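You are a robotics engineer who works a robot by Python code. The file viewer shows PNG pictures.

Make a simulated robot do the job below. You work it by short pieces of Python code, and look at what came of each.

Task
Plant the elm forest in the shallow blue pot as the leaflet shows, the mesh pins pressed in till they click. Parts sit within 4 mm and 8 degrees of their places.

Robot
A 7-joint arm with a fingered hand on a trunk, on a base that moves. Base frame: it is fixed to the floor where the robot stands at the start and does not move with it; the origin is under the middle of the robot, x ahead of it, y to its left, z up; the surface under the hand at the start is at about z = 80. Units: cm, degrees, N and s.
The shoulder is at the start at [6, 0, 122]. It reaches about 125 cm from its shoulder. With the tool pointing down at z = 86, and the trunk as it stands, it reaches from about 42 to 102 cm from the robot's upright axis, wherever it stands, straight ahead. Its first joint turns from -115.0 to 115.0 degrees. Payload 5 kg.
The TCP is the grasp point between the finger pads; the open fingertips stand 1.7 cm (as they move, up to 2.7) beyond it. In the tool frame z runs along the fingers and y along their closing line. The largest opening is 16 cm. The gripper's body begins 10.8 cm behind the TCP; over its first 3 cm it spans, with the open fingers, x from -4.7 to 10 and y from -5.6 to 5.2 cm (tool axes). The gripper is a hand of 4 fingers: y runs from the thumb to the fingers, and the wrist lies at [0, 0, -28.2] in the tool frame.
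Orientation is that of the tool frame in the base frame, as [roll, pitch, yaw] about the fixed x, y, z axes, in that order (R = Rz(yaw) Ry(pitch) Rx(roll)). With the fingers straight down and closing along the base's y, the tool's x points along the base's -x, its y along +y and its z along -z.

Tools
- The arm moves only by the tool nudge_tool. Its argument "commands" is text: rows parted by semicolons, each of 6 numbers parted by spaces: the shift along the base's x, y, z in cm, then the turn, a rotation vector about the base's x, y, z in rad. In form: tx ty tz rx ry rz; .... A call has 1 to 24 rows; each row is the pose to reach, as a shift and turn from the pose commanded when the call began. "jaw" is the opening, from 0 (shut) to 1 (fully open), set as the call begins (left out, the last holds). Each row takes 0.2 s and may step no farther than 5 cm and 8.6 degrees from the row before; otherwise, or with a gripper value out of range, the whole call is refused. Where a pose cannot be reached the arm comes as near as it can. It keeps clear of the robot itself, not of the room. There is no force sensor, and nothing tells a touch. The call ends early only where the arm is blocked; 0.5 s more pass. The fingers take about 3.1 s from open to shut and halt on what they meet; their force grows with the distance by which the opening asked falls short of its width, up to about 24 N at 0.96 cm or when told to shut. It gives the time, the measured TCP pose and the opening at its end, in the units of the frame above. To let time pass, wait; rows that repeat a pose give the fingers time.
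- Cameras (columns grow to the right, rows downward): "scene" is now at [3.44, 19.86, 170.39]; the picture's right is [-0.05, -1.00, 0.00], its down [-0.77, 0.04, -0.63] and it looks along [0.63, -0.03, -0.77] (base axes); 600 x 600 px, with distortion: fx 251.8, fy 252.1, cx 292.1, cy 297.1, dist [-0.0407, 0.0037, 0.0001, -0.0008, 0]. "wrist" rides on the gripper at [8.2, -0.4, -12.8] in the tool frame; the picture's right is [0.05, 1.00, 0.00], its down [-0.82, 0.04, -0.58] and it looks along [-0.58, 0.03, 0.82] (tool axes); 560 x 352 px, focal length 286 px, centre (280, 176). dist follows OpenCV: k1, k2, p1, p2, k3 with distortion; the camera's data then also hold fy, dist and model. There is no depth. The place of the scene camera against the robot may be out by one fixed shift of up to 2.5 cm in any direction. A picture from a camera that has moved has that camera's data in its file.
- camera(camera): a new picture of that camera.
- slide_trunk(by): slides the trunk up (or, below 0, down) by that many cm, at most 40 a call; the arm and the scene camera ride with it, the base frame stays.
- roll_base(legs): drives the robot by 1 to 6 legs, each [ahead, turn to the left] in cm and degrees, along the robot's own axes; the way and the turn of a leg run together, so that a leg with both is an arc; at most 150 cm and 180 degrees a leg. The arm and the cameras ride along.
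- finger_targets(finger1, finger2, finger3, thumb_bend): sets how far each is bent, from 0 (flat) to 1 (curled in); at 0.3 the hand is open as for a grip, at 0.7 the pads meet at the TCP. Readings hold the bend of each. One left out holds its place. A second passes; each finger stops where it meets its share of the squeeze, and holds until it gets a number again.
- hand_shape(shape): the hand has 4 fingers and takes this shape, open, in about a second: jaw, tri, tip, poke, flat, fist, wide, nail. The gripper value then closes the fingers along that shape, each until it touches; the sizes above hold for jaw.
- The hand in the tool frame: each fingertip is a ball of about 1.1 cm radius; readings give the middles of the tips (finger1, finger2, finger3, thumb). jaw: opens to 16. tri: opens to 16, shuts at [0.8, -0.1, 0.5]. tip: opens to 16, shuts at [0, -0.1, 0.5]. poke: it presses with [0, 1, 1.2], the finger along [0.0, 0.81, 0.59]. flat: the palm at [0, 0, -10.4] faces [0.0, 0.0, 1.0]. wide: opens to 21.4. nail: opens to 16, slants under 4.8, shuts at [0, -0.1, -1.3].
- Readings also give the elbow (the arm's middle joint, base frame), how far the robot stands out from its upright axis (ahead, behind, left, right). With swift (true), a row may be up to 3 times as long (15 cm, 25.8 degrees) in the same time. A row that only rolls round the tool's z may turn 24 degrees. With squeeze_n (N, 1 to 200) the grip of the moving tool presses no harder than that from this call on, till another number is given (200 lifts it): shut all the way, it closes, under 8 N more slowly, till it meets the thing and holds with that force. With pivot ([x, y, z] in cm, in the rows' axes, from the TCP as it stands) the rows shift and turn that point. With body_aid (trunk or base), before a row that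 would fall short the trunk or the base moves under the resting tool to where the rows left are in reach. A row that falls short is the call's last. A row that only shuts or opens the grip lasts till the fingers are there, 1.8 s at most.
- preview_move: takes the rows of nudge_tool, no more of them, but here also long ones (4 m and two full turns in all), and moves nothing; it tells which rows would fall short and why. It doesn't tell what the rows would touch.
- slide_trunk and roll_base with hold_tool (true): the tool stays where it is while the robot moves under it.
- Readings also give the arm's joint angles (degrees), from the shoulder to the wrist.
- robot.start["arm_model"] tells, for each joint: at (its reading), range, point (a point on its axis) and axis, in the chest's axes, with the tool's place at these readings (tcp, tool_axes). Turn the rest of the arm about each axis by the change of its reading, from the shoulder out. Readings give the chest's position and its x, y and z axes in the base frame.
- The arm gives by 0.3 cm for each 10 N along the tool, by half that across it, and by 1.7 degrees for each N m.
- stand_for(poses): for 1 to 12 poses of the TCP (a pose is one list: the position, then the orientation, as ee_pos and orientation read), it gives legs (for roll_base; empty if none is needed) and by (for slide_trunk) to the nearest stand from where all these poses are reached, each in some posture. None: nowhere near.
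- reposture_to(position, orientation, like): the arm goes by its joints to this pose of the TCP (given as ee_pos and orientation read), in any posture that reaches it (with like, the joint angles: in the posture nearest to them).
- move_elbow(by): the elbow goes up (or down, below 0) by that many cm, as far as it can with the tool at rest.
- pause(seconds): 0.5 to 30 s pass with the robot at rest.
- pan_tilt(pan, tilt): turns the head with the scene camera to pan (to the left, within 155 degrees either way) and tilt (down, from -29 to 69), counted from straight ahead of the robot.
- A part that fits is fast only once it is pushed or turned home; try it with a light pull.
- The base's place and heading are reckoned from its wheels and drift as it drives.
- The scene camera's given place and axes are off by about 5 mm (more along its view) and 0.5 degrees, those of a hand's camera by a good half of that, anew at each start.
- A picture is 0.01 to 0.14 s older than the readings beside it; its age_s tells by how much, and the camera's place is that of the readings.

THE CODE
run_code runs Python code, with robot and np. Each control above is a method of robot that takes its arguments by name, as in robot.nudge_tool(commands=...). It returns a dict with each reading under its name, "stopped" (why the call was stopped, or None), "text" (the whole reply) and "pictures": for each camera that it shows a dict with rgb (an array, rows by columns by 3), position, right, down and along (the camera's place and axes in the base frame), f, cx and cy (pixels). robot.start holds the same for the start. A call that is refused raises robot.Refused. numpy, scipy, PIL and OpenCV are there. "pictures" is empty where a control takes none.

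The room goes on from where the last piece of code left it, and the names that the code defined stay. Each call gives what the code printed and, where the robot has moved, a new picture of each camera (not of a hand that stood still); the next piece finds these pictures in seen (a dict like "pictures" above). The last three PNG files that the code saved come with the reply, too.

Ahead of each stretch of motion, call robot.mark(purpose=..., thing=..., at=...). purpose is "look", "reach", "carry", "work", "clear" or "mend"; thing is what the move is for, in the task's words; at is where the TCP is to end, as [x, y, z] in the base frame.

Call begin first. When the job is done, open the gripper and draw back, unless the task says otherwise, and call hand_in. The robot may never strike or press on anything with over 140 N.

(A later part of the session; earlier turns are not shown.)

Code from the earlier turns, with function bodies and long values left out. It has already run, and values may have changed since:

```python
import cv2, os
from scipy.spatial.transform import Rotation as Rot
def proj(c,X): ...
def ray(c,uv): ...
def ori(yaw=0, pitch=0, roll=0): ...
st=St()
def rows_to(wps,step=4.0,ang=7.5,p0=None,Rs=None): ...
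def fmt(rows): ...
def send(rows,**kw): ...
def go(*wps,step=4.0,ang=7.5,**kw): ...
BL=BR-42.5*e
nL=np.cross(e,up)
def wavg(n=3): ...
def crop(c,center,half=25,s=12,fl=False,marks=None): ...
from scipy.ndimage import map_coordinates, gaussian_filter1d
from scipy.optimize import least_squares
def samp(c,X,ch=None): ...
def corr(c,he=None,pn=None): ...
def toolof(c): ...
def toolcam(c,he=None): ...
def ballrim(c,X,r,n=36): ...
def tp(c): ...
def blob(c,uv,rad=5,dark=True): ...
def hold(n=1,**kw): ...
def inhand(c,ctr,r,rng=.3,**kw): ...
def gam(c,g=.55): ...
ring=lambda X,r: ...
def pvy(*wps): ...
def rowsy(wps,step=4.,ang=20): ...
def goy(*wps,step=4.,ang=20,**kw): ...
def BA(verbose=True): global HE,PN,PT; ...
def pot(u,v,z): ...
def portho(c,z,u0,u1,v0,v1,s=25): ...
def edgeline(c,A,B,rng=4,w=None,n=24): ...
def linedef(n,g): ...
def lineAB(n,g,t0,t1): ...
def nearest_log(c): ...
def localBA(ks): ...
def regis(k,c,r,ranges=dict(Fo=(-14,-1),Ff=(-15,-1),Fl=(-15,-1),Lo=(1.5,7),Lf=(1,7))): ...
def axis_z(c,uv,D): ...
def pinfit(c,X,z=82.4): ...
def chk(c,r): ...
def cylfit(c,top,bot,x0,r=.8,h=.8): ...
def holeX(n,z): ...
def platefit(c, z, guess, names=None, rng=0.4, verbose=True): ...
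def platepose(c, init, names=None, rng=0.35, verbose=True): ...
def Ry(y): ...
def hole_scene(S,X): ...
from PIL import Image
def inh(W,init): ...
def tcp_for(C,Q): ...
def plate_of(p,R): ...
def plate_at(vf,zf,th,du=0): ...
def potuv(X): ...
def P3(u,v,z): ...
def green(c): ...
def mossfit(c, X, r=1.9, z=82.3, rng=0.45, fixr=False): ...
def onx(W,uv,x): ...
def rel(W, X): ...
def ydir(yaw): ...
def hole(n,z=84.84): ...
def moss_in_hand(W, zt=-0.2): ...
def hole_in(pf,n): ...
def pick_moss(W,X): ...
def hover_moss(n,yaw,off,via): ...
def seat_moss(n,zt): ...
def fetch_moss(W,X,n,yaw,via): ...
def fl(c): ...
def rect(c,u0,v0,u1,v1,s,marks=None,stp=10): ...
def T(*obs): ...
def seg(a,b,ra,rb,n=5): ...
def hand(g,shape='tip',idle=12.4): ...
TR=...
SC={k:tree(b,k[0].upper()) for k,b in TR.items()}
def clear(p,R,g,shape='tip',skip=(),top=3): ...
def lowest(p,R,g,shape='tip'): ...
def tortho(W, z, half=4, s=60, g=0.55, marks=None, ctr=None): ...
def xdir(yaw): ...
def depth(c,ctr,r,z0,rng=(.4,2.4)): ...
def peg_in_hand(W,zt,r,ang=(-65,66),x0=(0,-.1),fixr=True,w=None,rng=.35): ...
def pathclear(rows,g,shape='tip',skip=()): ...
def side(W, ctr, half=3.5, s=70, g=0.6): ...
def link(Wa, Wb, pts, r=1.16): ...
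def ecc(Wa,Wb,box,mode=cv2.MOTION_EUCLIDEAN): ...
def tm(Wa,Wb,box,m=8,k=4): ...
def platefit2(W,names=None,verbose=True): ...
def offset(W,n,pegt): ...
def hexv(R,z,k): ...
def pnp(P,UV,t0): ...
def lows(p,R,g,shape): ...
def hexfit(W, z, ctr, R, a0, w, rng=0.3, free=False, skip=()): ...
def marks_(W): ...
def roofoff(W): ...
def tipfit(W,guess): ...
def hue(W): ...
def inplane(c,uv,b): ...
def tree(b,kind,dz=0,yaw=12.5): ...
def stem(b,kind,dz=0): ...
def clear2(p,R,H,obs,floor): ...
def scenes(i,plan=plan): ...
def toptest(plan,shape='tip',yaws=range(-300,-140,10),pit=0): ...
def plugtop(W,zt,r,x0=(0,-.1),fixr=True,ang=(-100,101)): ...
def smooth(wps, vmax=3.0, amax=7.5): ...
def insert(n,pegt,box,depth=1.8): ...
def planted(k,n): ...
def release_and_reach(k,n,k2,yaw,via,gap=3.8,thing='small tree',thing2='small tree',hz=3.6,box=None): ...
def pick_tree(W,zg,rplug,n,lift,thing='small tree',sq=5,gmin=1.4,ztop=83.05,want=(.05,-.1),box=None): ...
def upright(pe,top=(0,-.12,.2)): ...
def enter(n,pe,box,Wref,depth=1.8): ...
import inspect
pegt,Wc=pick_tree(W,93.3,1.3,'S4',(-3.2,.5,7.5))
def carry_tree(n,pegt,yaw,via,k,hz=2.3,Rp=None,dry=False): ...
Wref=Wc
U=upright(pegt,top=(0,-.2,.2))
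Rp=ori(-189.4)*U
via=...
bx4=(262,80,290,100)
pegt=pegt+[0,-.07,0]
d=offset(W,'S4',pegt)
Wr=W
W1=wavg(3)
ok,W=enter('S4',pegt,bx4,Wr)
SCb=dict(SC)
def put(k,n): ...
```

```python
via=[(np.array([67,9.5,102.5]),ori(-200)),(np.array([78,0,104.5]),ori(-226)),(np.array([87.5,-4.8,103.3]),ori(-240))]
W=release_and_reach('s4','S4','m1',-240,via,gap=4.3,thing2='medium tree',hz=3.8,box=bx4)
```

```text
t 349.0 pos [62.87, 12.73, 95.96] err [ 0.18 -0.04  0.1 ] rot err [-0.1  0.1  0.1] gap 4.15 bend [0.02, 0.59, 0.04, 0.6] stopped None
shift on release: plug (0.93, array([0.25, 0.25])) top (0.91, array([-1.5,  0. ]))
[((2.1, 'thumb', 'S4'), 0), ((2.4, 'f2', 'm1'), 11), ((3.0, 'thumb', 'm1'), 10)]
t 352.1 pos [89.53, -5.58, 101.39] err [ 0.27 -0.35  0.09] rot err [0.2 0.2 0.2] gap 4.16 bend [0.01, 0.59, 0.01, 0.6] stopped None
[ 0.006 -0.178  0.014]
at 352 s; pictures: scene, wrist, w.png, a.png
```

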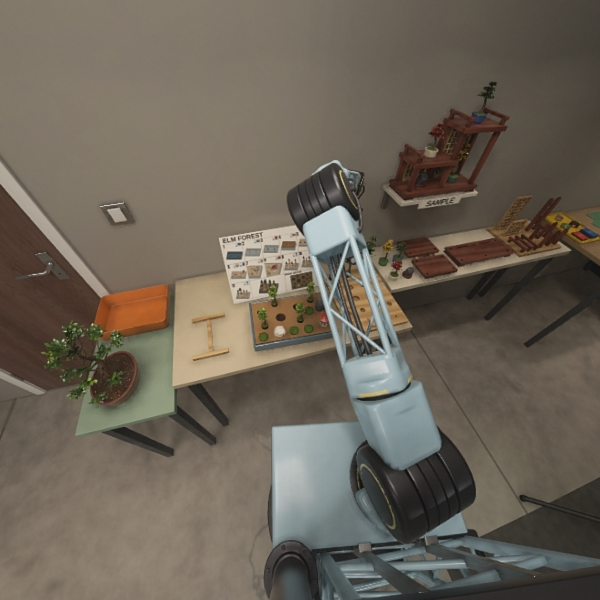

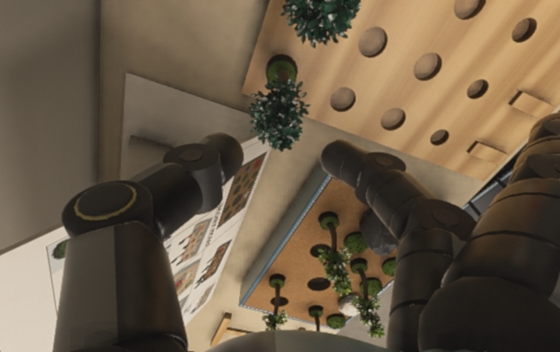

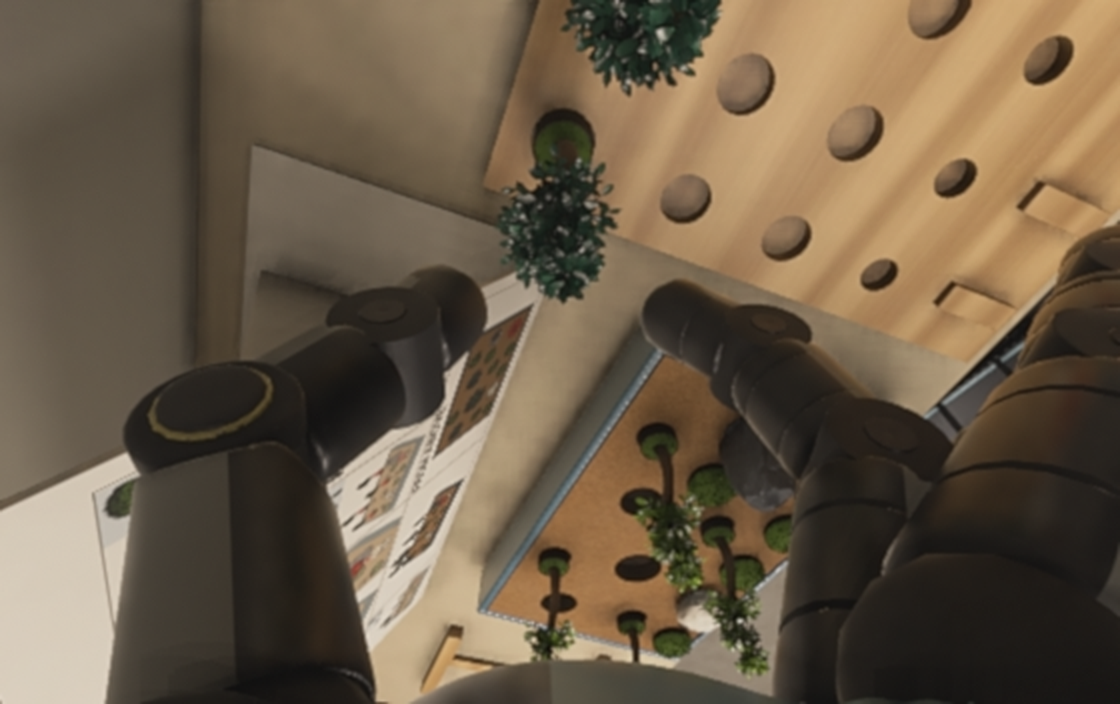

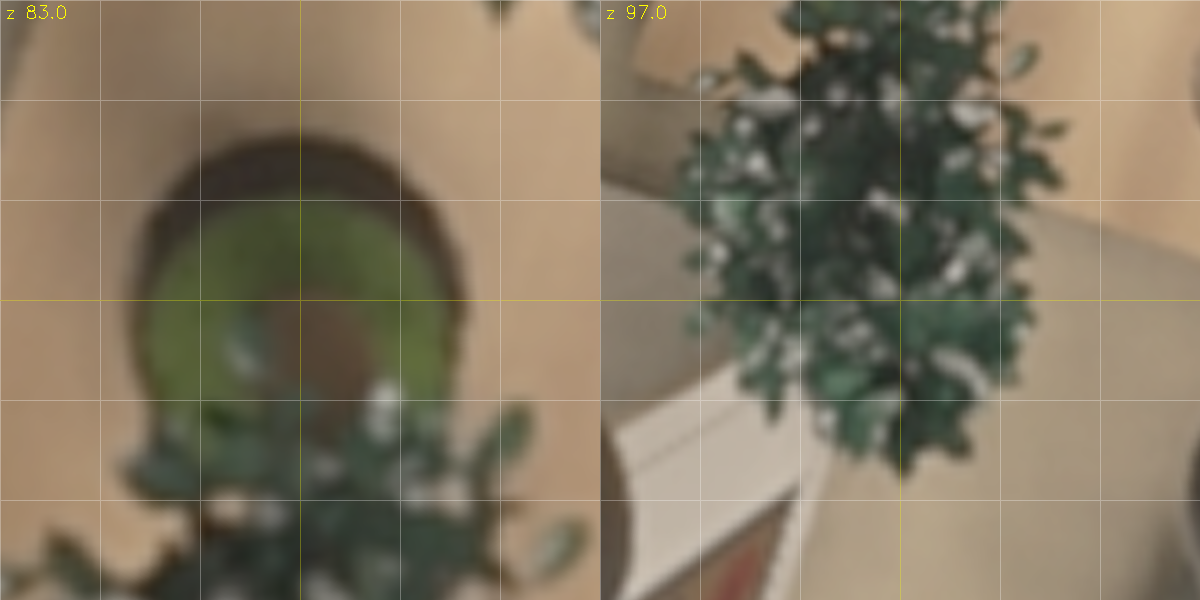

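```python
p,R=toolof(W); print(plugtop(W,p[2]-83.05,1.54,x0=(-.45,0),fixr=False))
a=plugtop(W,p[2]-83.05,1.54,x0=(-.45,0))
tgt=st.p+R.apply([a[0]-.05,a[1]+.05,0])+.5*np.r_[(p-st.p)[:2],0]; tgt[2]=97.2
r=go((tgt,st.R,1.3)); Wa=wavg(3); print(plugtop(Wa,toolof(Wa)[0][2]-83.05,1.54))
Image.fromarray(np.hstack([crop(gam(Wa,.7),(280,120),70,5),tortho(Wa,97,3.5,100,.6)])).save('a.png')
```

```text
peg in tool [-0.34 -0.06  1.52] res 0.022
[-0.343 -0.064 18.264]
peg in tool [-0.36 -0.07  1.54] res 0.022
t 353.4 pos [89.27, -4.98, 97.26] err [ 0.19 -0.03  0.06] rot err [0.2 0.1 0.2] gap 4.16 bend [0.01, 0.59, 0.01, 0.6] stopped None
peg in tool [ 0.1  -0.05  1.54] res 0.021
[ 0.103 -0.053 14.023]
at 353 s; pictures: scene, wrist, a.png
```

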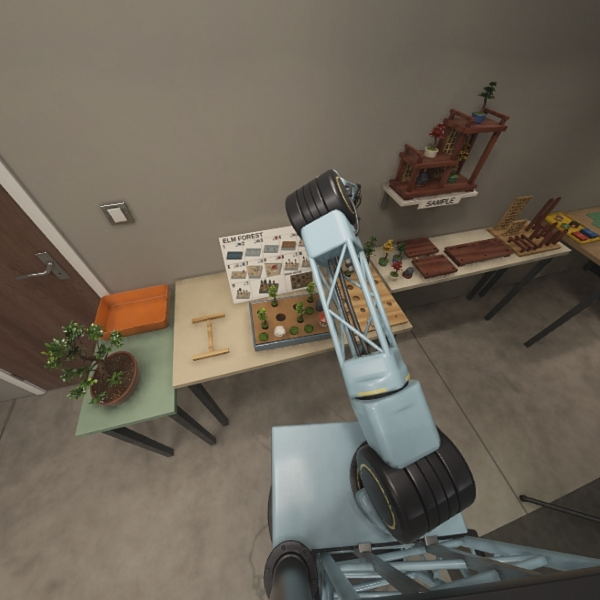

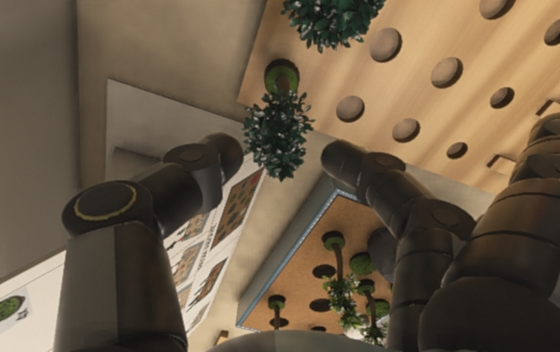

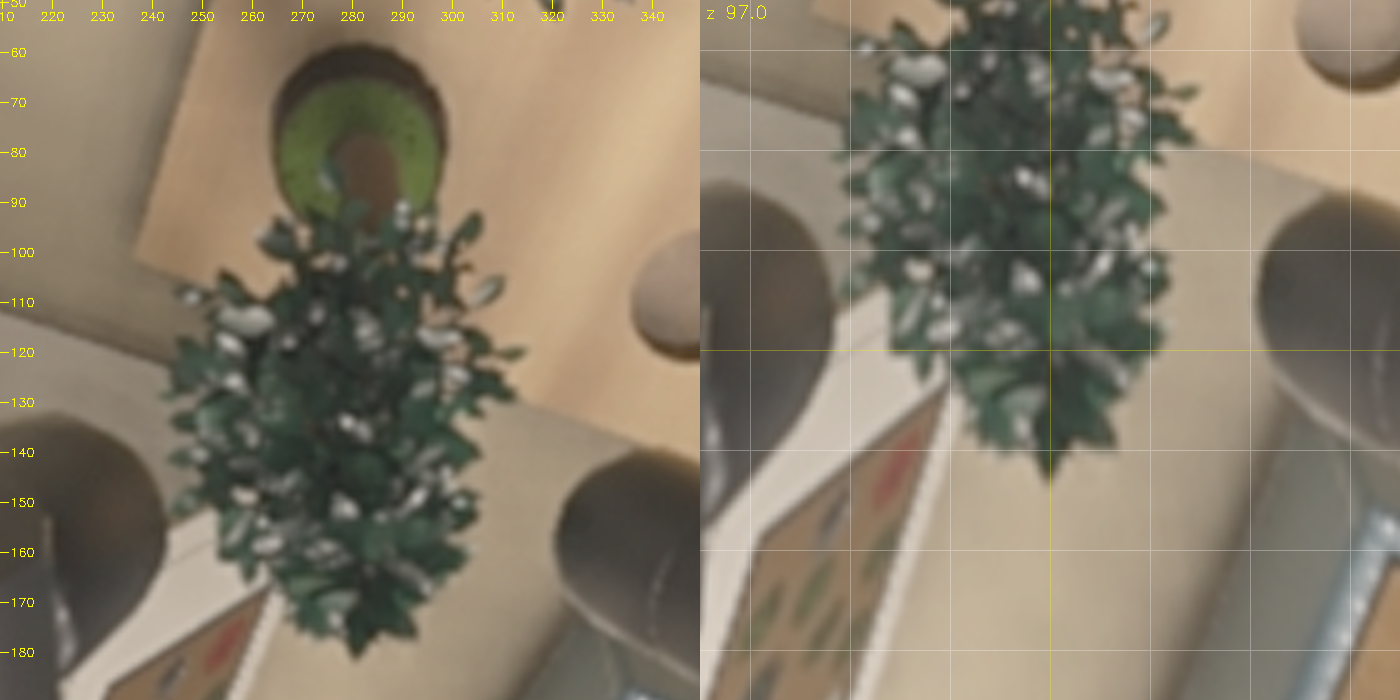

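```python
def pinch_lift(Wa,rplug,n,lift,thing,sq=5,gmin=1.4):
    Rt=st.R
    r=hold(1,jaw=0,squeeze_n=sq); Wb=wavg(3); zb=(toolof(Wb)[0][2]+r['ee_pos'][2])/2-80.55
    t_=tm(Wa,Wb,(268,148,294,172),m=14); print('top moved',t_,'plug end',zb)
    Image.fromarray(np.hstack([crop(gam(w,.7),(280,115),75,6) for w in (Wa,Wb)])).save('a.png')
    assert r['finger_gap']>gmin and np.abs(t_[1]).max()<6
    h=hole(n); robot.mark(purpose='carry',thing=thing,at=[*h[:2].round(1),round(83.08+zb,1)])
    pz=st.p.copy()
    r=send([(pz,Rt)]+rows_to([(pz+[0,0,1.6],Rt,.55),(pz+np.array(lift),Rt,2)]))
    Wc=wavg(4)
    Image.fromarray(np.hstack([crop(gam(w,.7),(280,115),75,4) for w in (Wa,Wb,Wc)])).save('a.png')
    assert r['finger_gap']>gmin
    pe=toolof(Wc)[1].inv().apply(peg_in_hand(Wc,zb,rplug,ang=(-75,76),w=[1,1,1],rng=.6))
    return pe,Wc,Wb
pegt,Wc,Wb=pinch_lift(Wa,1.6,'M1',(-2.2,.3,6.5),'medium tree',sq=6); print(pegt)
```

```text
t 354.7 pos [89.27, -4.96, 97.25] err [ 0.19 -0.01  0.05] rot err [0.2 0.1 0.2] gap 2.21 bend [0.05, 0.65, 0.05, 0.64] stopped None
top moved (0.84, array([-2.25,  0.  ])) plug end 16.60640314611804
t 356.6 pos [87.05, -4.55, 103.64] err [ 0.17  0.1  -0.06] rot err [0.2 0.  0.1] gap 2.17 bend [0.23, 0.65, 0.23, 0.64] stopped None
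peg in tool [0.06 0.46 1.6 ] res 0.002
[ 0.062  0.462 16.606]
at 357 s; pictures: scene, wrist, a.png
```

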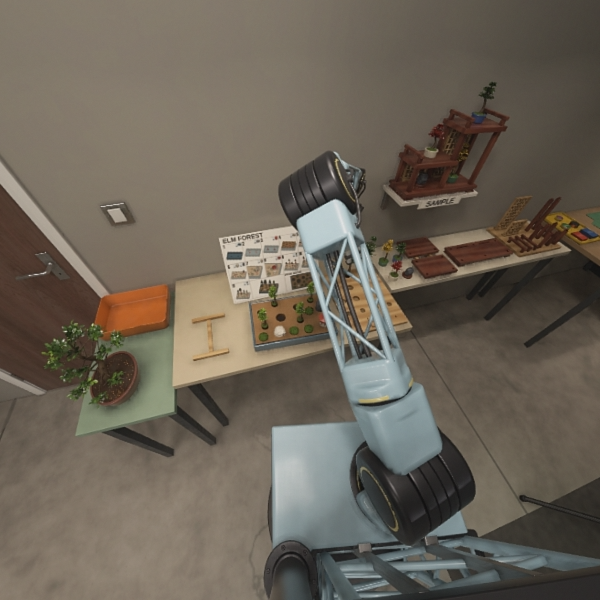

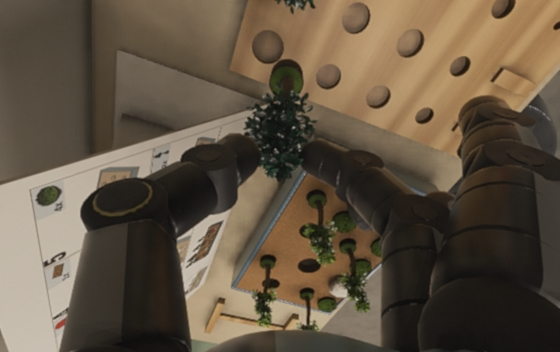

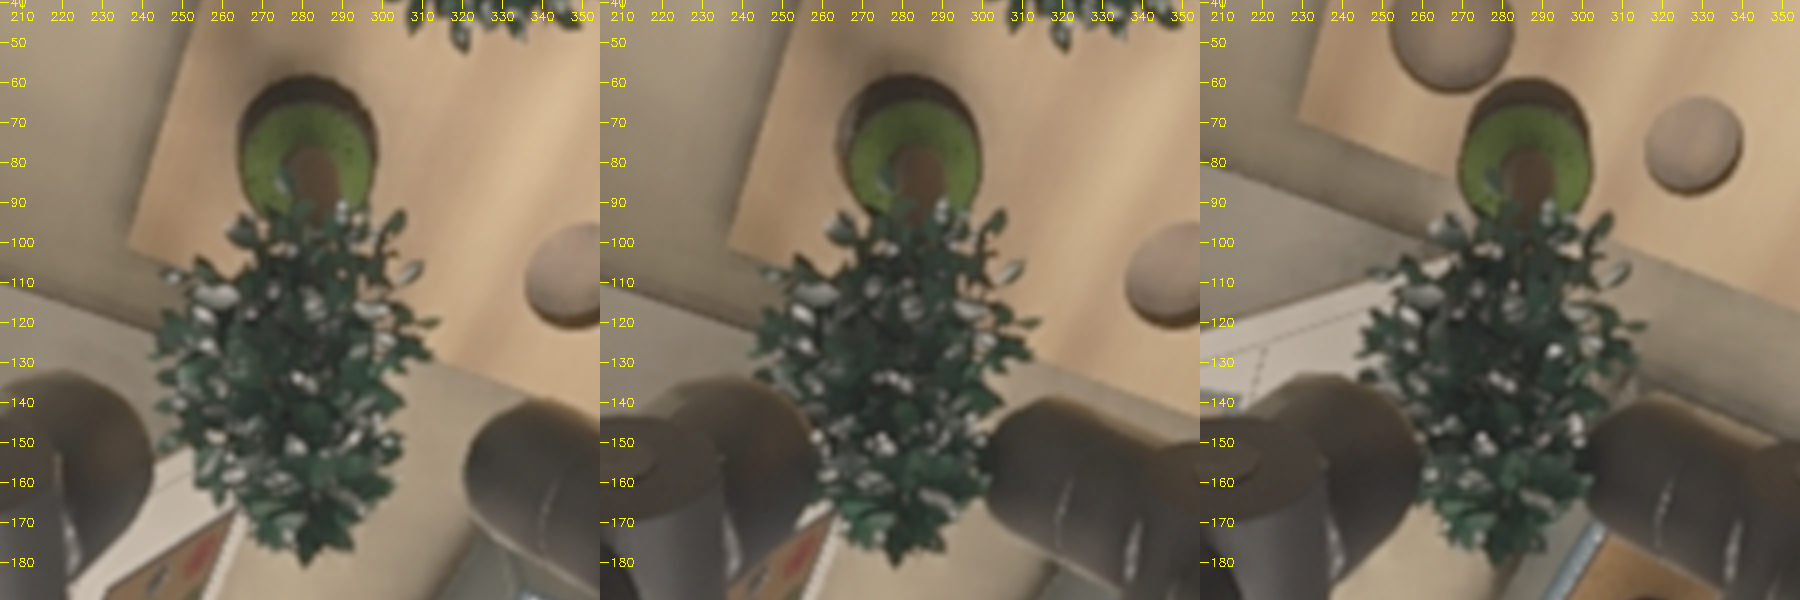

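```python
Wref=Wc; top=(0,-.15,.3); U=upright(pegt,top=top); print(np.degrees(U.as_rotvec()))
Rp=ori(-244.4)*U; bxm=(272,62,300,88)
via=[(np.array([83,-1.5,111]),ori(-241)),(np.array([76.5,7,116.3]),ori(-242.5)*U),(np.array([70,20,116.3]),Rp),(np.array([67.7,27.5,112.5]),Rp),(np.array([67.45,28.9,108.]),Rp)]
rows=carry_tree('M1',pegt,-244.4,via,'m1',Rp=Rp,dry=True)
print(robot.preview_move(commands=fmt(rows[:24]))['text'])
```

```text
[ 2.148 -0.217  0.   ]
tree (1.5, 'S1', 14) hand ((5.6, 'idle', 'S3'), 19) 20
every row is in reach
fingertips at the last pose, as now bent (base frame): [[59.9, 21.9, 103.1], [65.7, 28.1, 103.1], [57.3, 27.4, 103.2], [69.8, 30.0, 103.5]]
at 357 s; pictures: scene, wrist
```

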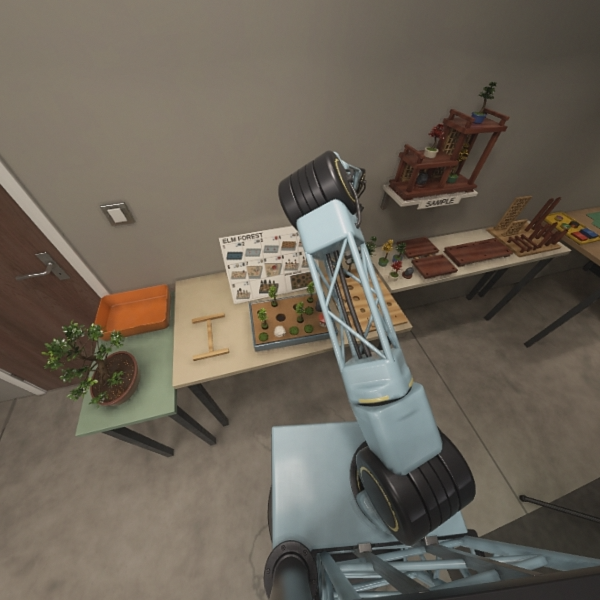

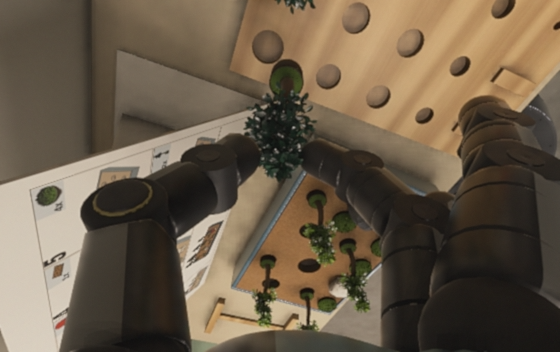

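```python
via=[(np.array([83,-1.5,111]),ori(-241)),(np.array([76.5,7,116.6]),ori(-242.5)*U),(np.array([69.3,20,117.]),Rp),(np.array([67.1,27.8,114]),Rp),(np.array([67.2,28.9,108.]),Rp)]
carry_tree('M1',pegt,-244.4,via,'m1',Rp=Rp)
W=wavg(4); print(tm(Wref,W,bxm), tm(Wref,W,(268,148,294,172),m=14))
Image.fromarray(np.hstack([crop(gam(w,.7),(280,110),75,6) for w in (Wref,W)])).save('a.png')
d=offset(W,'M1',pegt)
```

```text
tree (2.6, 'S1', 14) hand ((5.6, 'idle', 'S3'), 20) 21
t 361.1 pos [67.44, 28.92, 103.79] err [ 0.02 -0.06  0.04] rot err [-0.1  0.1  0.3] gap 2.05 bend [0.23, 0.66, 0.23, 0.64] stopped None
(0.62, array([ 0.25, -6.25])) (0.4, array([ -1.5, -14. ]))
[('M1', 57), ('L', 35)] [64.75 16.35 84.82] -81.98 res 0.001
hole - peg [-0.01  0.04 -2.17] in tool [-0.03  0.06  2.17]
at 361 s; pictures: scene, wrist, a.png
```

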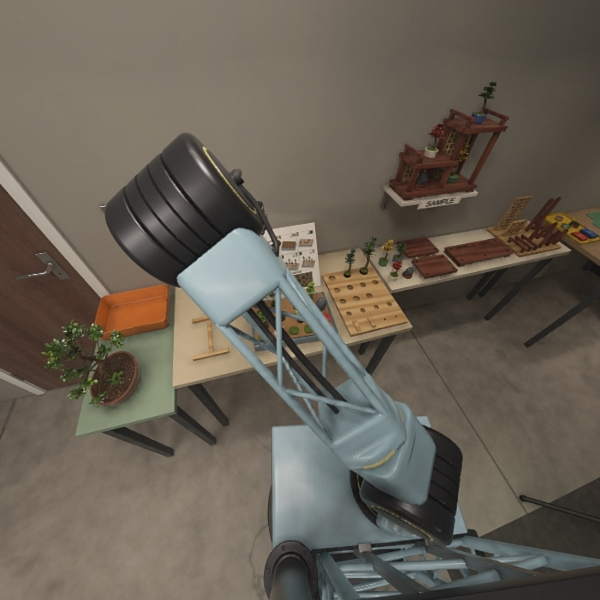

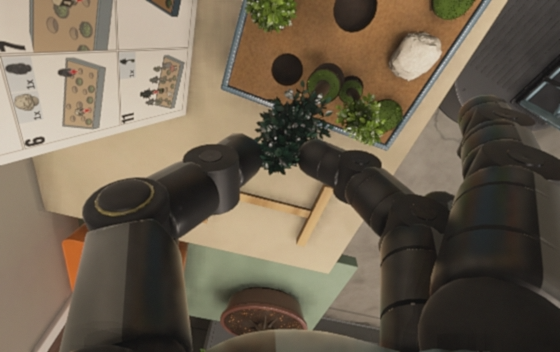

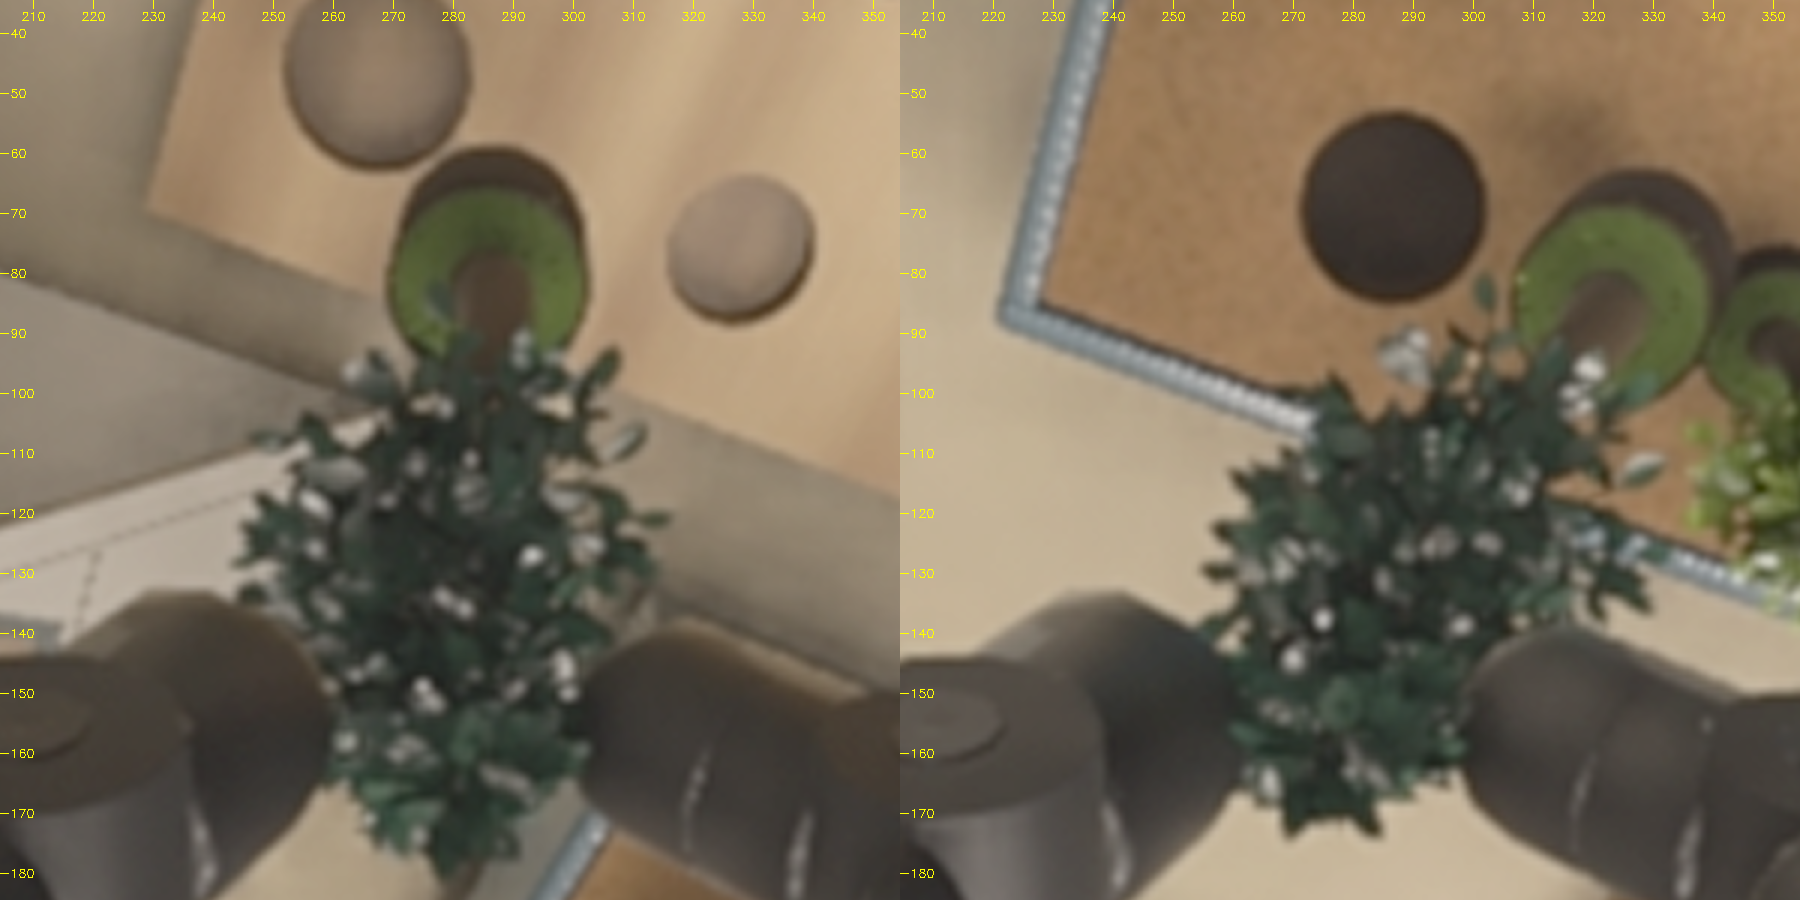

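```python
W2=seen['wrist']; bxm2=(310,66,338,92)
print(tm(W,W2,bxm2), tm(W,W2,(268,148,294,172),m=14))
def plugpose(W,x0,top=(0,-.15,.3),r=1.6,Lg=16.35,hp=2.5,show=True):
    # fit the plug (a cylinder) by its outline: bottom rim against the background, top rim by its green
    c=corr(W); p,R=toolof(W); g=green(W); cg=dict(c); cg['rgb']=np.clip(128+np.dstack([g,g,g])*700,0,255).astype(np.uint8)
    x=np.array(x0,float); top=np.array(top,float)
    def frame(x):
        a=x[:3]-top; a/=np.linalg.norm(a); e1=np.array([1.,0,0]); e1-=a*(e1@a); e1/=np.linalg.norm(e1); return a,e1,np.cross(a,e1)
    for it in range(4):
        a,e1,e2=frame(x); obs=[]
        for dz,rr,im,sg,angs in ((0,r,c,1,(-70,71)),(-hp,r-.06,cg,-1,(-110,111))):
            cam=R.inv().apply(c['position']-p)-x[:3]; a0=np.arctan2(cam@e2,cam@e1)
            A=a0+np.radians(np.arange(*angs,5)); D=np.cos(A)[:,None]*e1+np.sin(A)[:,None]*e2; rs=rr+np.linspace(-.4,.4,41)
            XX=p+R.apply((x[:3]+dz*a+D[:,None]*rs[None,:,None]).reshape(-1,3)).reshape(len(A),41,3)
            G=gaussian_filter1d(samp(im,XX)[...,0].astype(float),1.5,axis=1,order=1,mode='nearest')*sg; k=G[:,2:-2].argmax(1)+2
            obs.append((dz,rr,R.inv().apply(ray(c,proj(c,XX[np.arange(len(A)),k])))))
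        o=R.inv().apply(c['position']-p)
        def f(x):
            a,_,_=frame(x); res=[]
            for dz,rr,d in obs:
                C=x[:3]+dz*a; Y=o+d*(((C-o)@a)/(d@a))[:,None]; res.append(np.linalg.norm(Y-C,axis=1)-rr)
            return np.concatenate(res+[[(np.linalg.norm(x[:3]-top)-Lg)*1.]])
        s=least_squares(f,x,loss='cauchy',f_scale=.03); x=s.x
    a,e1,e2=frame(x); A=np.radians(np.arange(0,360,10)); D=np.cos(A)[:,None]*e1+np.sin(A)[:,None]*e2
    mk=proj(c,p+R.apply(np.vstack([x+D*r,x-hp*a+D*(r-.06)])))
    print('plug end in tool',x.round(2),'lean',np.degrees(np.arccos(a[2])).round(1),'res',np.median(np.abs(s.fun)).round(3))
    return x,mk
pe0,mk0=plugpose(Wref,[.06,.46,16.6]); pe,mk=plugpose(W2,[-.5,4.8,15.9])
Image.fromarray(np.hstack([crop(gam(Wref,.7),(286,80),36,12,marks=mk0),crop(gam(W2,.7),(326,84),36,12,marks=mk)])).save('a.png')
Image.fromarray(np.hstack([crop(gam(w,.55),(292,125),60,8) for w in (Wref,W2)])).save('b.png')
print(toolof(W2)[0]+toolof(W2)[1].apply(pe))
```

```text
(1.0, array([0., 0.])) (1.0, array([0., 0.]))
plug end in tool [-0.07  0.48 17.18] lean 2.2 res 0.018
plug end in tool [ 0.07  4.59 15.97] lean 16.8 res 0.019
[63.826 27.271 87.487]
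at 361 s; pictures: a.png, b.png
```

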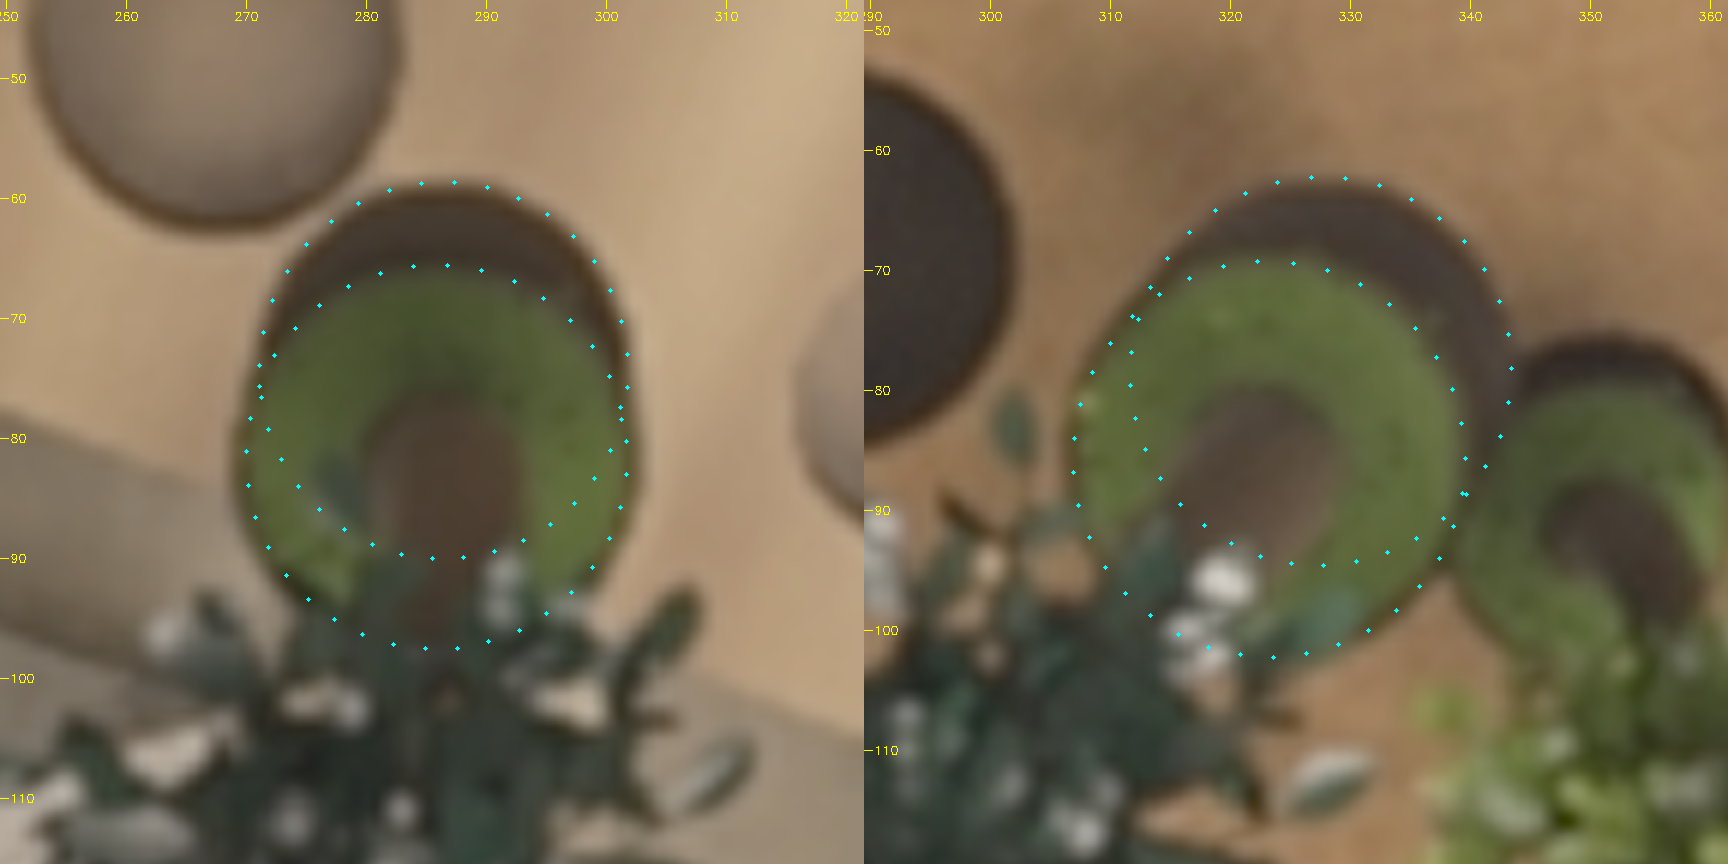

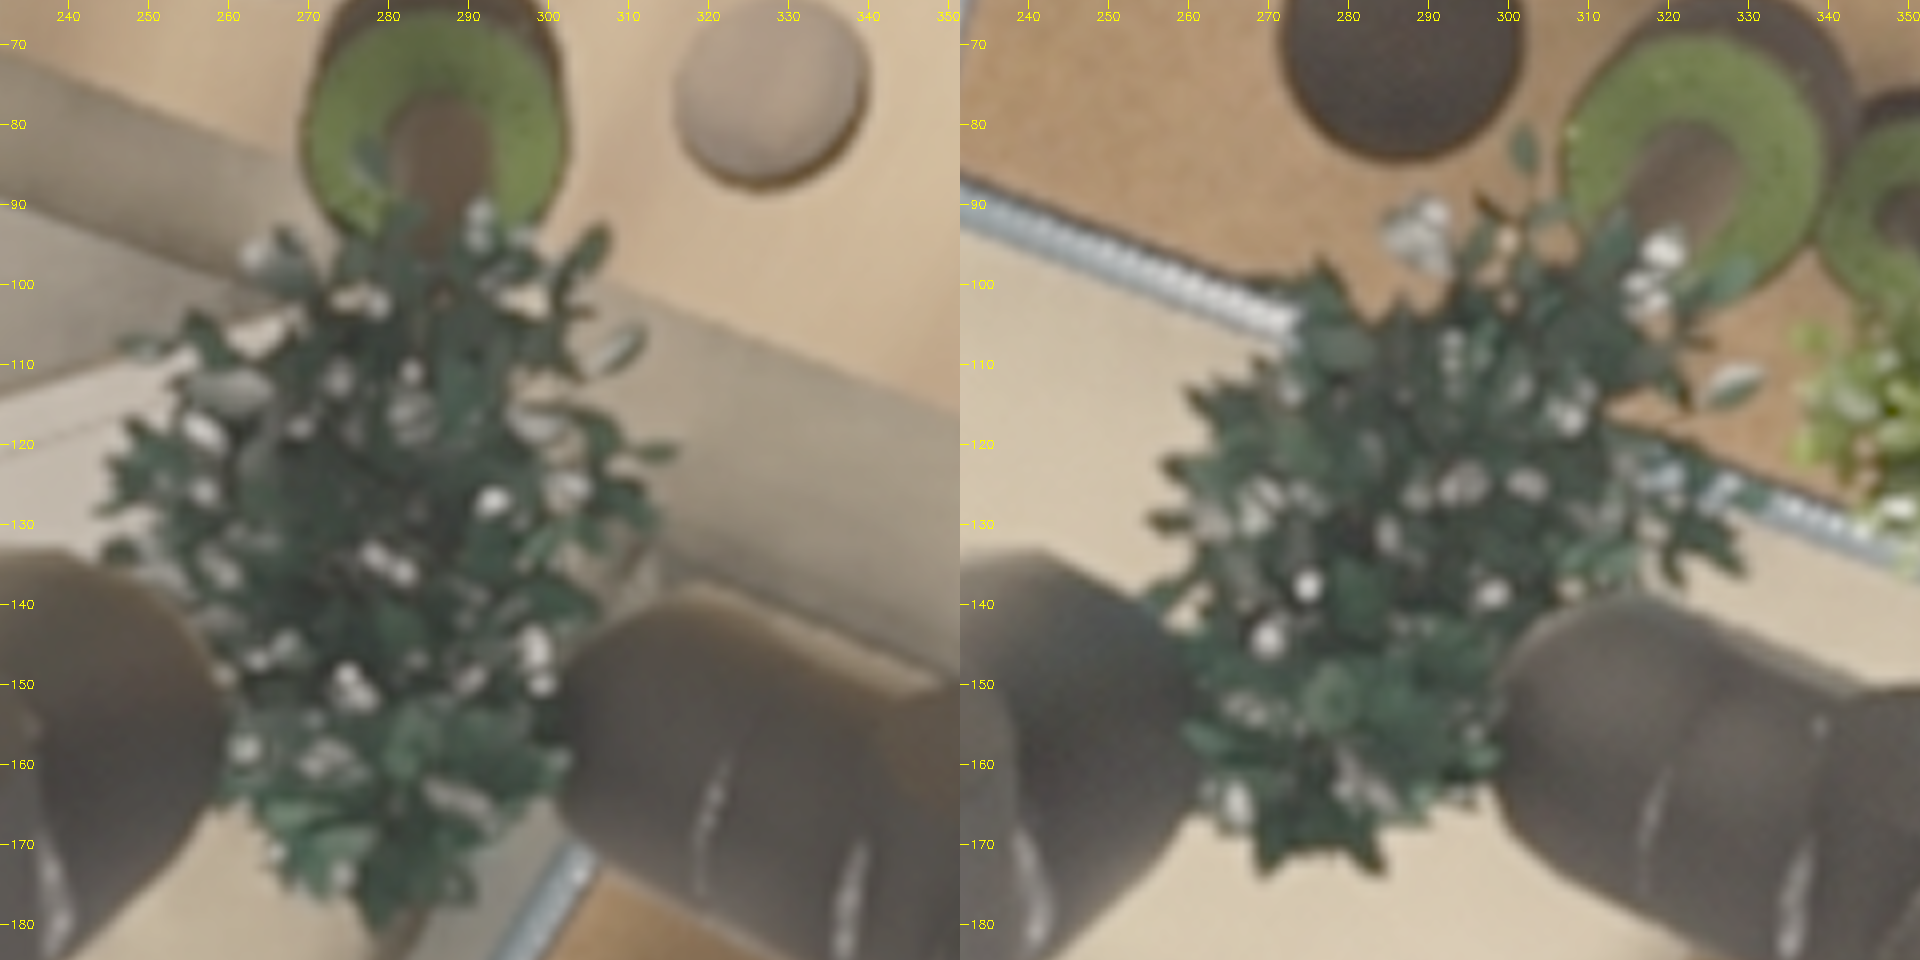

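```python
for i in range(-6,0): print(i,st.log[i][0].round(1),list(st.log[i][2]['pictures'].keys()))
Wh=st.log[-5][2]['pictures']['wrist']; print(toolof(Wh)[0],toolof(Wa)[0])
Image.fromarray(np.hstack([crop(gam(Wh,.55),(280,105),55,8),crop(gam(Wa,.55),(280,128),55,8)])).save('b.png')
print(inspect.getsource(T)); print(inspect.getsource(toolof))
```

```text
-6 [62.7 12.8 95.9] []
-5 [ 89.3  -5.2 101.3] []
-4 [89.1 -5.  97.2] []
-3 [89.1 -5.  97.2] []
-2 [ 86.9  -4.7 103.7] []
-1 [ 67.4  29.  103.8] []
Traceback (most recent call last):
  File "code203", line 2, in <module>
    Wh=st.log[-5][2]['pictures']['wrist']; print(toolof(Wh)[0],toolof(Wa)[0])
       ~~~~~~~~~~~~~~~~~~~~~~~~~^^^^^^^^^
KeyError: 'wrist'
at 361 s; pictures: none, as the robot has not moved
```

```python
im=np.array(Image.open('w.png').convert('RGB')); print(im.shape)
Wh=dict(Wa); Wh['rgb']=cv2.resize(im,(560,352),interpolation=cv2.INTER_AREA)
ph=st.log[-5][0]+[0.006,-0.178,0.014]; Wh['position']=np.array(Wa['position'])+ph-toolof(Wa)[0]
print(plugtop(Wh,ph[2]-83.05,1.54,x0=(-.45,0)))
Image.fromarray(np.hstack([crop(gam(Wh,.55),(280,105),55,8),crop(gam(Wa,.55),(280,128),55,8)])).save('b.png')
```

```text
(704, 1120, 3)
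peg in tool [-0.36 -0.05  1.54] res 0.039
[-0.364 -0.049 18.264]
at 361 s; pictures: b.png
```

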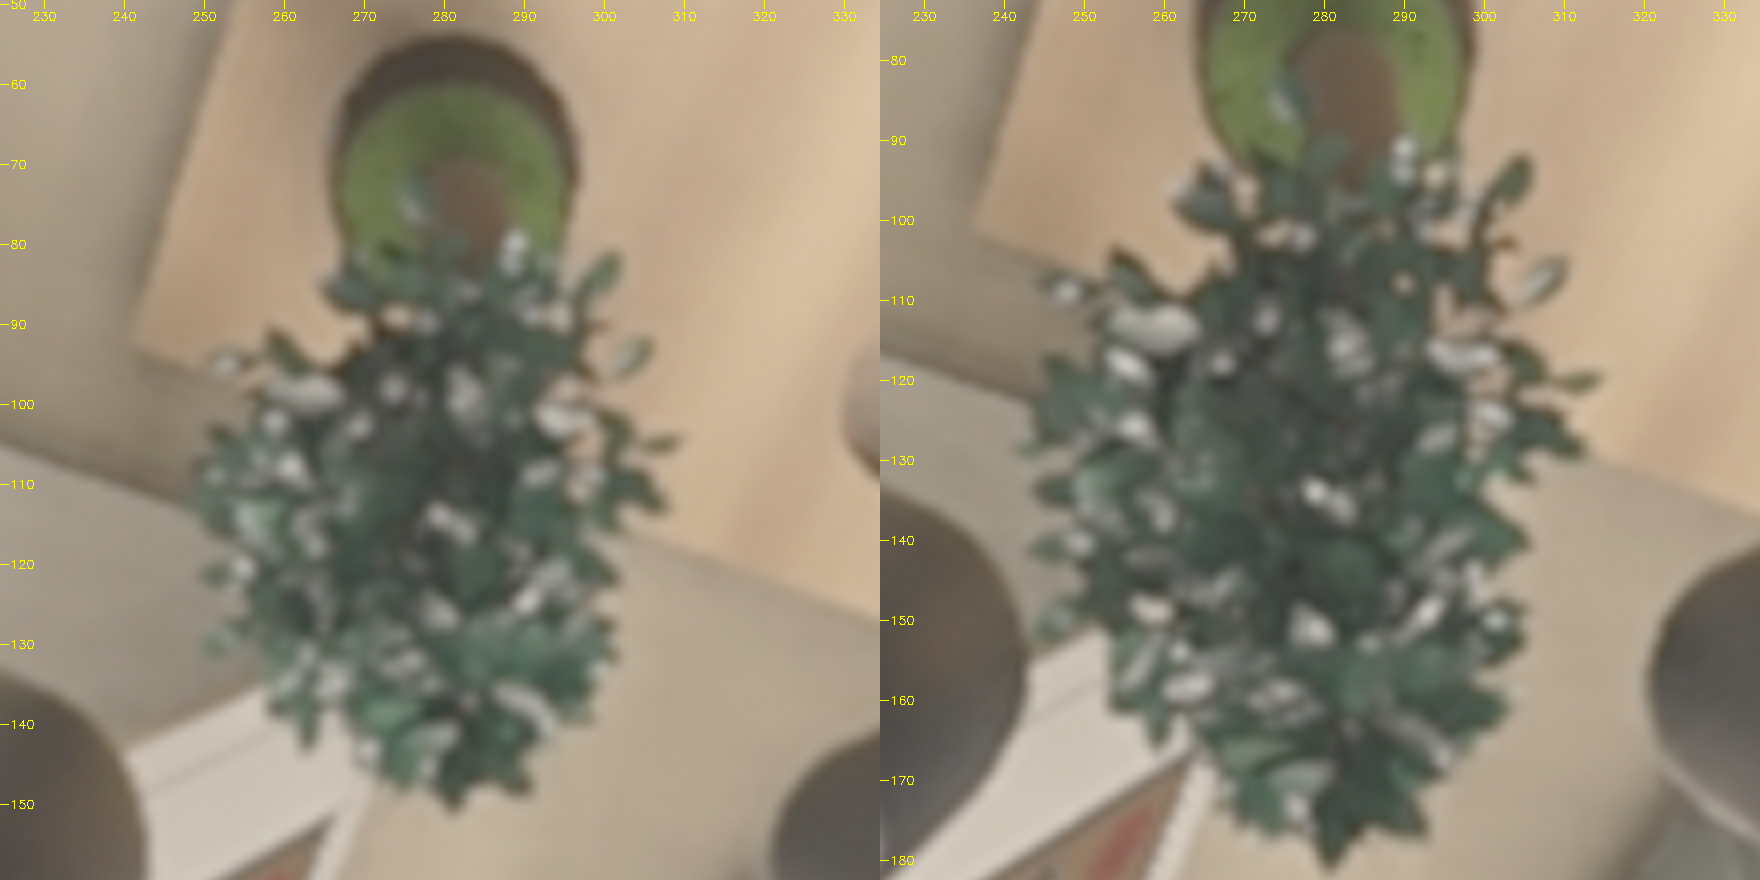

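```python
F=np.array([(628,357,1540,282,1733,386),(415,200,1290,95,1523,148),(681,440,1600,378,1745,573),(603,272,1513,178,1725,280),(453,810,1330,873,1263,877),(530,795,1427,838,1383,875),(270,330,1115,250,1322,258),(665,513,1585,455,1680,585),(477,645,1350,683,1330,698),(350,288,1205,200,1410,238)],float)
uh=F[:,:2]/8+[224.5,49.5]; ua=(F[:,2:4]-[880,0])/8+[224.5,72.5]; u2=(F[:,4:]-[960,0])/8+[231.5,64.5]
ch,ca,c2=corr(Wh),corr(Wa),corr(W2); pa,Ra=toolof(Wa); p2,R2=toolof(W2)
base=pa+Ra.apply([.10,-.05,pa[2]-83.05]); base[2]=80.55
X=[]
for a,b in zip(uh,ua):
    s=least_squares(lambda q:np.r_[proj(ch,q)-a,proj(ca,q)-b],base+[0,0,13]); X.append(s.x-base); print((s.x-base).round(2),s.fun.round(1))
X=np.array(X)
# the plug's two centres as seen in W2 (from the outline fit), and in the first picture after the lift
a_=pe-np.array([0,-.15,.3]); a_/=np.linalg.norm(a_)
up=proj(c2,p2+R2.apply(np.array([pe,pe-2.5*a_])))
def fit(u,up,c,p,R,x0):
    def f(x):
        Q=Rot.from_rotvec(x[3:6]); Xs=X+x[6:].reshape(-1,3); L=lambda Y:p+R.apply(x[:3]+Q.apply(Ra.inv().apply(Y)))
        return np.r_[(proj(c,L(Xs))-u).ravel(),(proj(ch,base+Xs)-uh).ravel(),(proj(ca,base+Xs)-ua).ravel(),3*(proj(c,L(np.array([[0,0,0],[0,0,2.5]])))-up).ravel()]
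    s=least_squares(f,np.r_[x0,np.zeros(X.size)],loss='soft_l1',f_scale=.5); return s
s=fit(u2,up,c2,p2,R2,np.r_[pe,-.29,0,0]); print(s.x[:3].round(2),np.degrees(s.x[3:6]).round(1)); print(s.fun[:20].round(1),s.fun[-4:].round(1))
Q=Rot.from_rotvec(s.x[3:6]); print('tuft centre in tool',(s.x[:3]+Q.apply(Ra.inv().apply([0,0,16.45]))).round(2))
J=s.jac; print('sd',np.sqrt(np.diag(np.linalg.inv(J.T@J)))[:6]*.5*[1,1,1,57,57,57])
```

```text
[-1.01 -1.74 10.93] [-0.5  0.2  0.4 -0.1]
[ 1.64 -1.86 10.74] [-0.2 -0.   0.2  0. ]
[-2.03 -1.28 10.82] [-0.6  0.2  0.5 -0.2]
[-0.5  -2.13 10.08] [-0.3  0.1  0.2 -0.1]
[-0.38  0.57 17.35] [-0.6  0.   0.5 -0. ]
[-1.22  0.6  16.27] [-0.5  0.   0.4 -0. ]
[ 2.29 -0.22 11.56] [-0.3 -0.1  0.2  0.1]
[-2.58 -0.36 10.21] [-0.2  0.1  0.1 -0. ]
[ 0.36 -0.84 17.46] [-1.3  0.1  1.  -0.1]
[ 1.85 -0.96 11.45] [-0.6 -0.1  0.5  0.1]
[-0.02  4.65 16.22] [-17.7   0.5   7.9]
[-0.   0.7 -0.   0.3  0.1 -8.4 -0.   0.6 -0.  -0.1  0.1  0.2 -0.   0.1  0.2 -0.2 -0.1  0.   0.1 -0.5] [ 0.4  0.4 -0.6 -0.8]
tuft centre in tool [ 0.1  -0.36  0.56]
sd [0.044 0.032 0.147 0.239 0.271 0.943]
at 361 s; pictures: none, as the robot has not moved
```

```python
pe=s.x[:3].copy(); Qh=Rot.from_rotvec(s.x[3:6]); print(np.array(st.last['fingertips']) if not isinstance(st.last['fingertips'],dict) else st.last['fingertips'])
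for dy in (0,-3.5,-6):
  for lean in (0,3):
    Rp=ori(-244.4+dy,0,0)*Rot.from_euler('x',-lean,degrees=True)*Qh.inv()
    for dep in (1.0,1.78):
        p=hole('M1')+[0,0,-dep]-Rp.apply(pe)
        print(dy,lean,dep,p.round(1),clear(p,Rp,2.05,skip=('m1',),top=2))
print(st.last['joint angles'])
```

```text
[[ 2.98  9.97  0.29]
 [-0.03  1.83  0.58]
 [-3.03  9.84  0.34]
 [ 0.02 -2.31  0.42]]
0 0 1.0 [ 67.   28.9 100.7] [(0.8, 'idle', 'S3'), (4.1, 'f2', 'S3')]
0 0 1.78 [67.  28.9 99.9] [(0.4, 'idle', 'S3'), (3.6, 'f2', 'S3')]
0 3 1.0 [ 67.8  29.3 100.7] [(0.6, 'idle', 'S3'), (4.8, 'f2', 'S3')]
0 3 1.78 [67.8 29.3 99.9] [(0.1, 'idle', 'S3'), (4.4, 'f2', 'S3')]
-3.5 0 1.0 [ 67.   29.  100.7] [(0.8, 'idle', 'S3'), (4.1, 'f2', 'S3')]
-3.5 0 1.78 [67.  29.  99.9] [(0.4, 'idle', 'S3'), (3.6, 'f2', 'S3')]
-3.5 3 1.0 [ 67.9  29.3 100.7] [(0.7, 'idle', 'S3'), (4.8, 'f2', 'S3')]
-3.5 3 1.78 [67.9 29.3 99.9] [(0.1, 'idle', 'S3'), (4.3, 'f2', 'S3')]
-6 0 1.0 [ 67.   29.  100.7] [(0.9, 'idle', 'S3'), (4.0, 'f2', 'S3')]
-6 0 1.78 [67.  29.  99.9] [(0.5, 'idle', 'S3'), (3.6, 'f2', 'S3')]
-6 3 1.0 [ 67.9  29.3 100.7] [(0.7, 'idle', 'S3'), (4.7, 'f2', 'S3')]
-6 3 1.78 [67.9 29.3 99.9] [(0.2, 'idle', 'S3'), (4.3, 'f2', 'S3')]
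[-58.0, 42.5, -46.4, 101.1, 39.3, 51.5, 148.6]
at 361 s; pictures: none, as the robot has not moved
```

```python
Rp=ori(-246.4)*Qh.inv(); p=hole('M1')+[0,0,1.3]-Rp.apply(pe)
rows=smooth([(p,Rp)],3,amax=4.5); t=robot.preview_move(commands=fmt(rows))['text']; print(len(rows),t[:80]); assert t.startswith('every row')
robot.mark(purpose='mend',thing='medium tree',at=list(p.round(1)))
r=send(rows); W=wavg(4); print(tm(W2,W,bxm2), tm(W2,W,(268,148,294,172),m=14))
Image.fromarray(np.hstack([crop(gam(w,.7),(305,110),75,6) for w in (W2,W)])).save('a.png')
d=offset(W,'M1',pe)
```

```text
6 every row is in reach
fingertips at the last pose, as now bent (base frame): [[6
t 362.8 pos [67.1, 28.94, 103.03] err [ 0.07 -0.02  0.02] rot err [-0.1  0.2 -0.2] gap 2.05 bend [0.23, 0.66, 0.23, 0.64] stopped None
(0.5, array([ 2.25, -3.75])) (0.83, array([0.5, 0. ]))
[('M1', 36), ('L', 44)] [64.72 16.21 85.02] -82.07 res 0.012
hole - peg [ 0.13  0.05 -1.17] in tool [0.01 0.21 1.15]
at 363 s; pictures: scene, wrist, a.png
```

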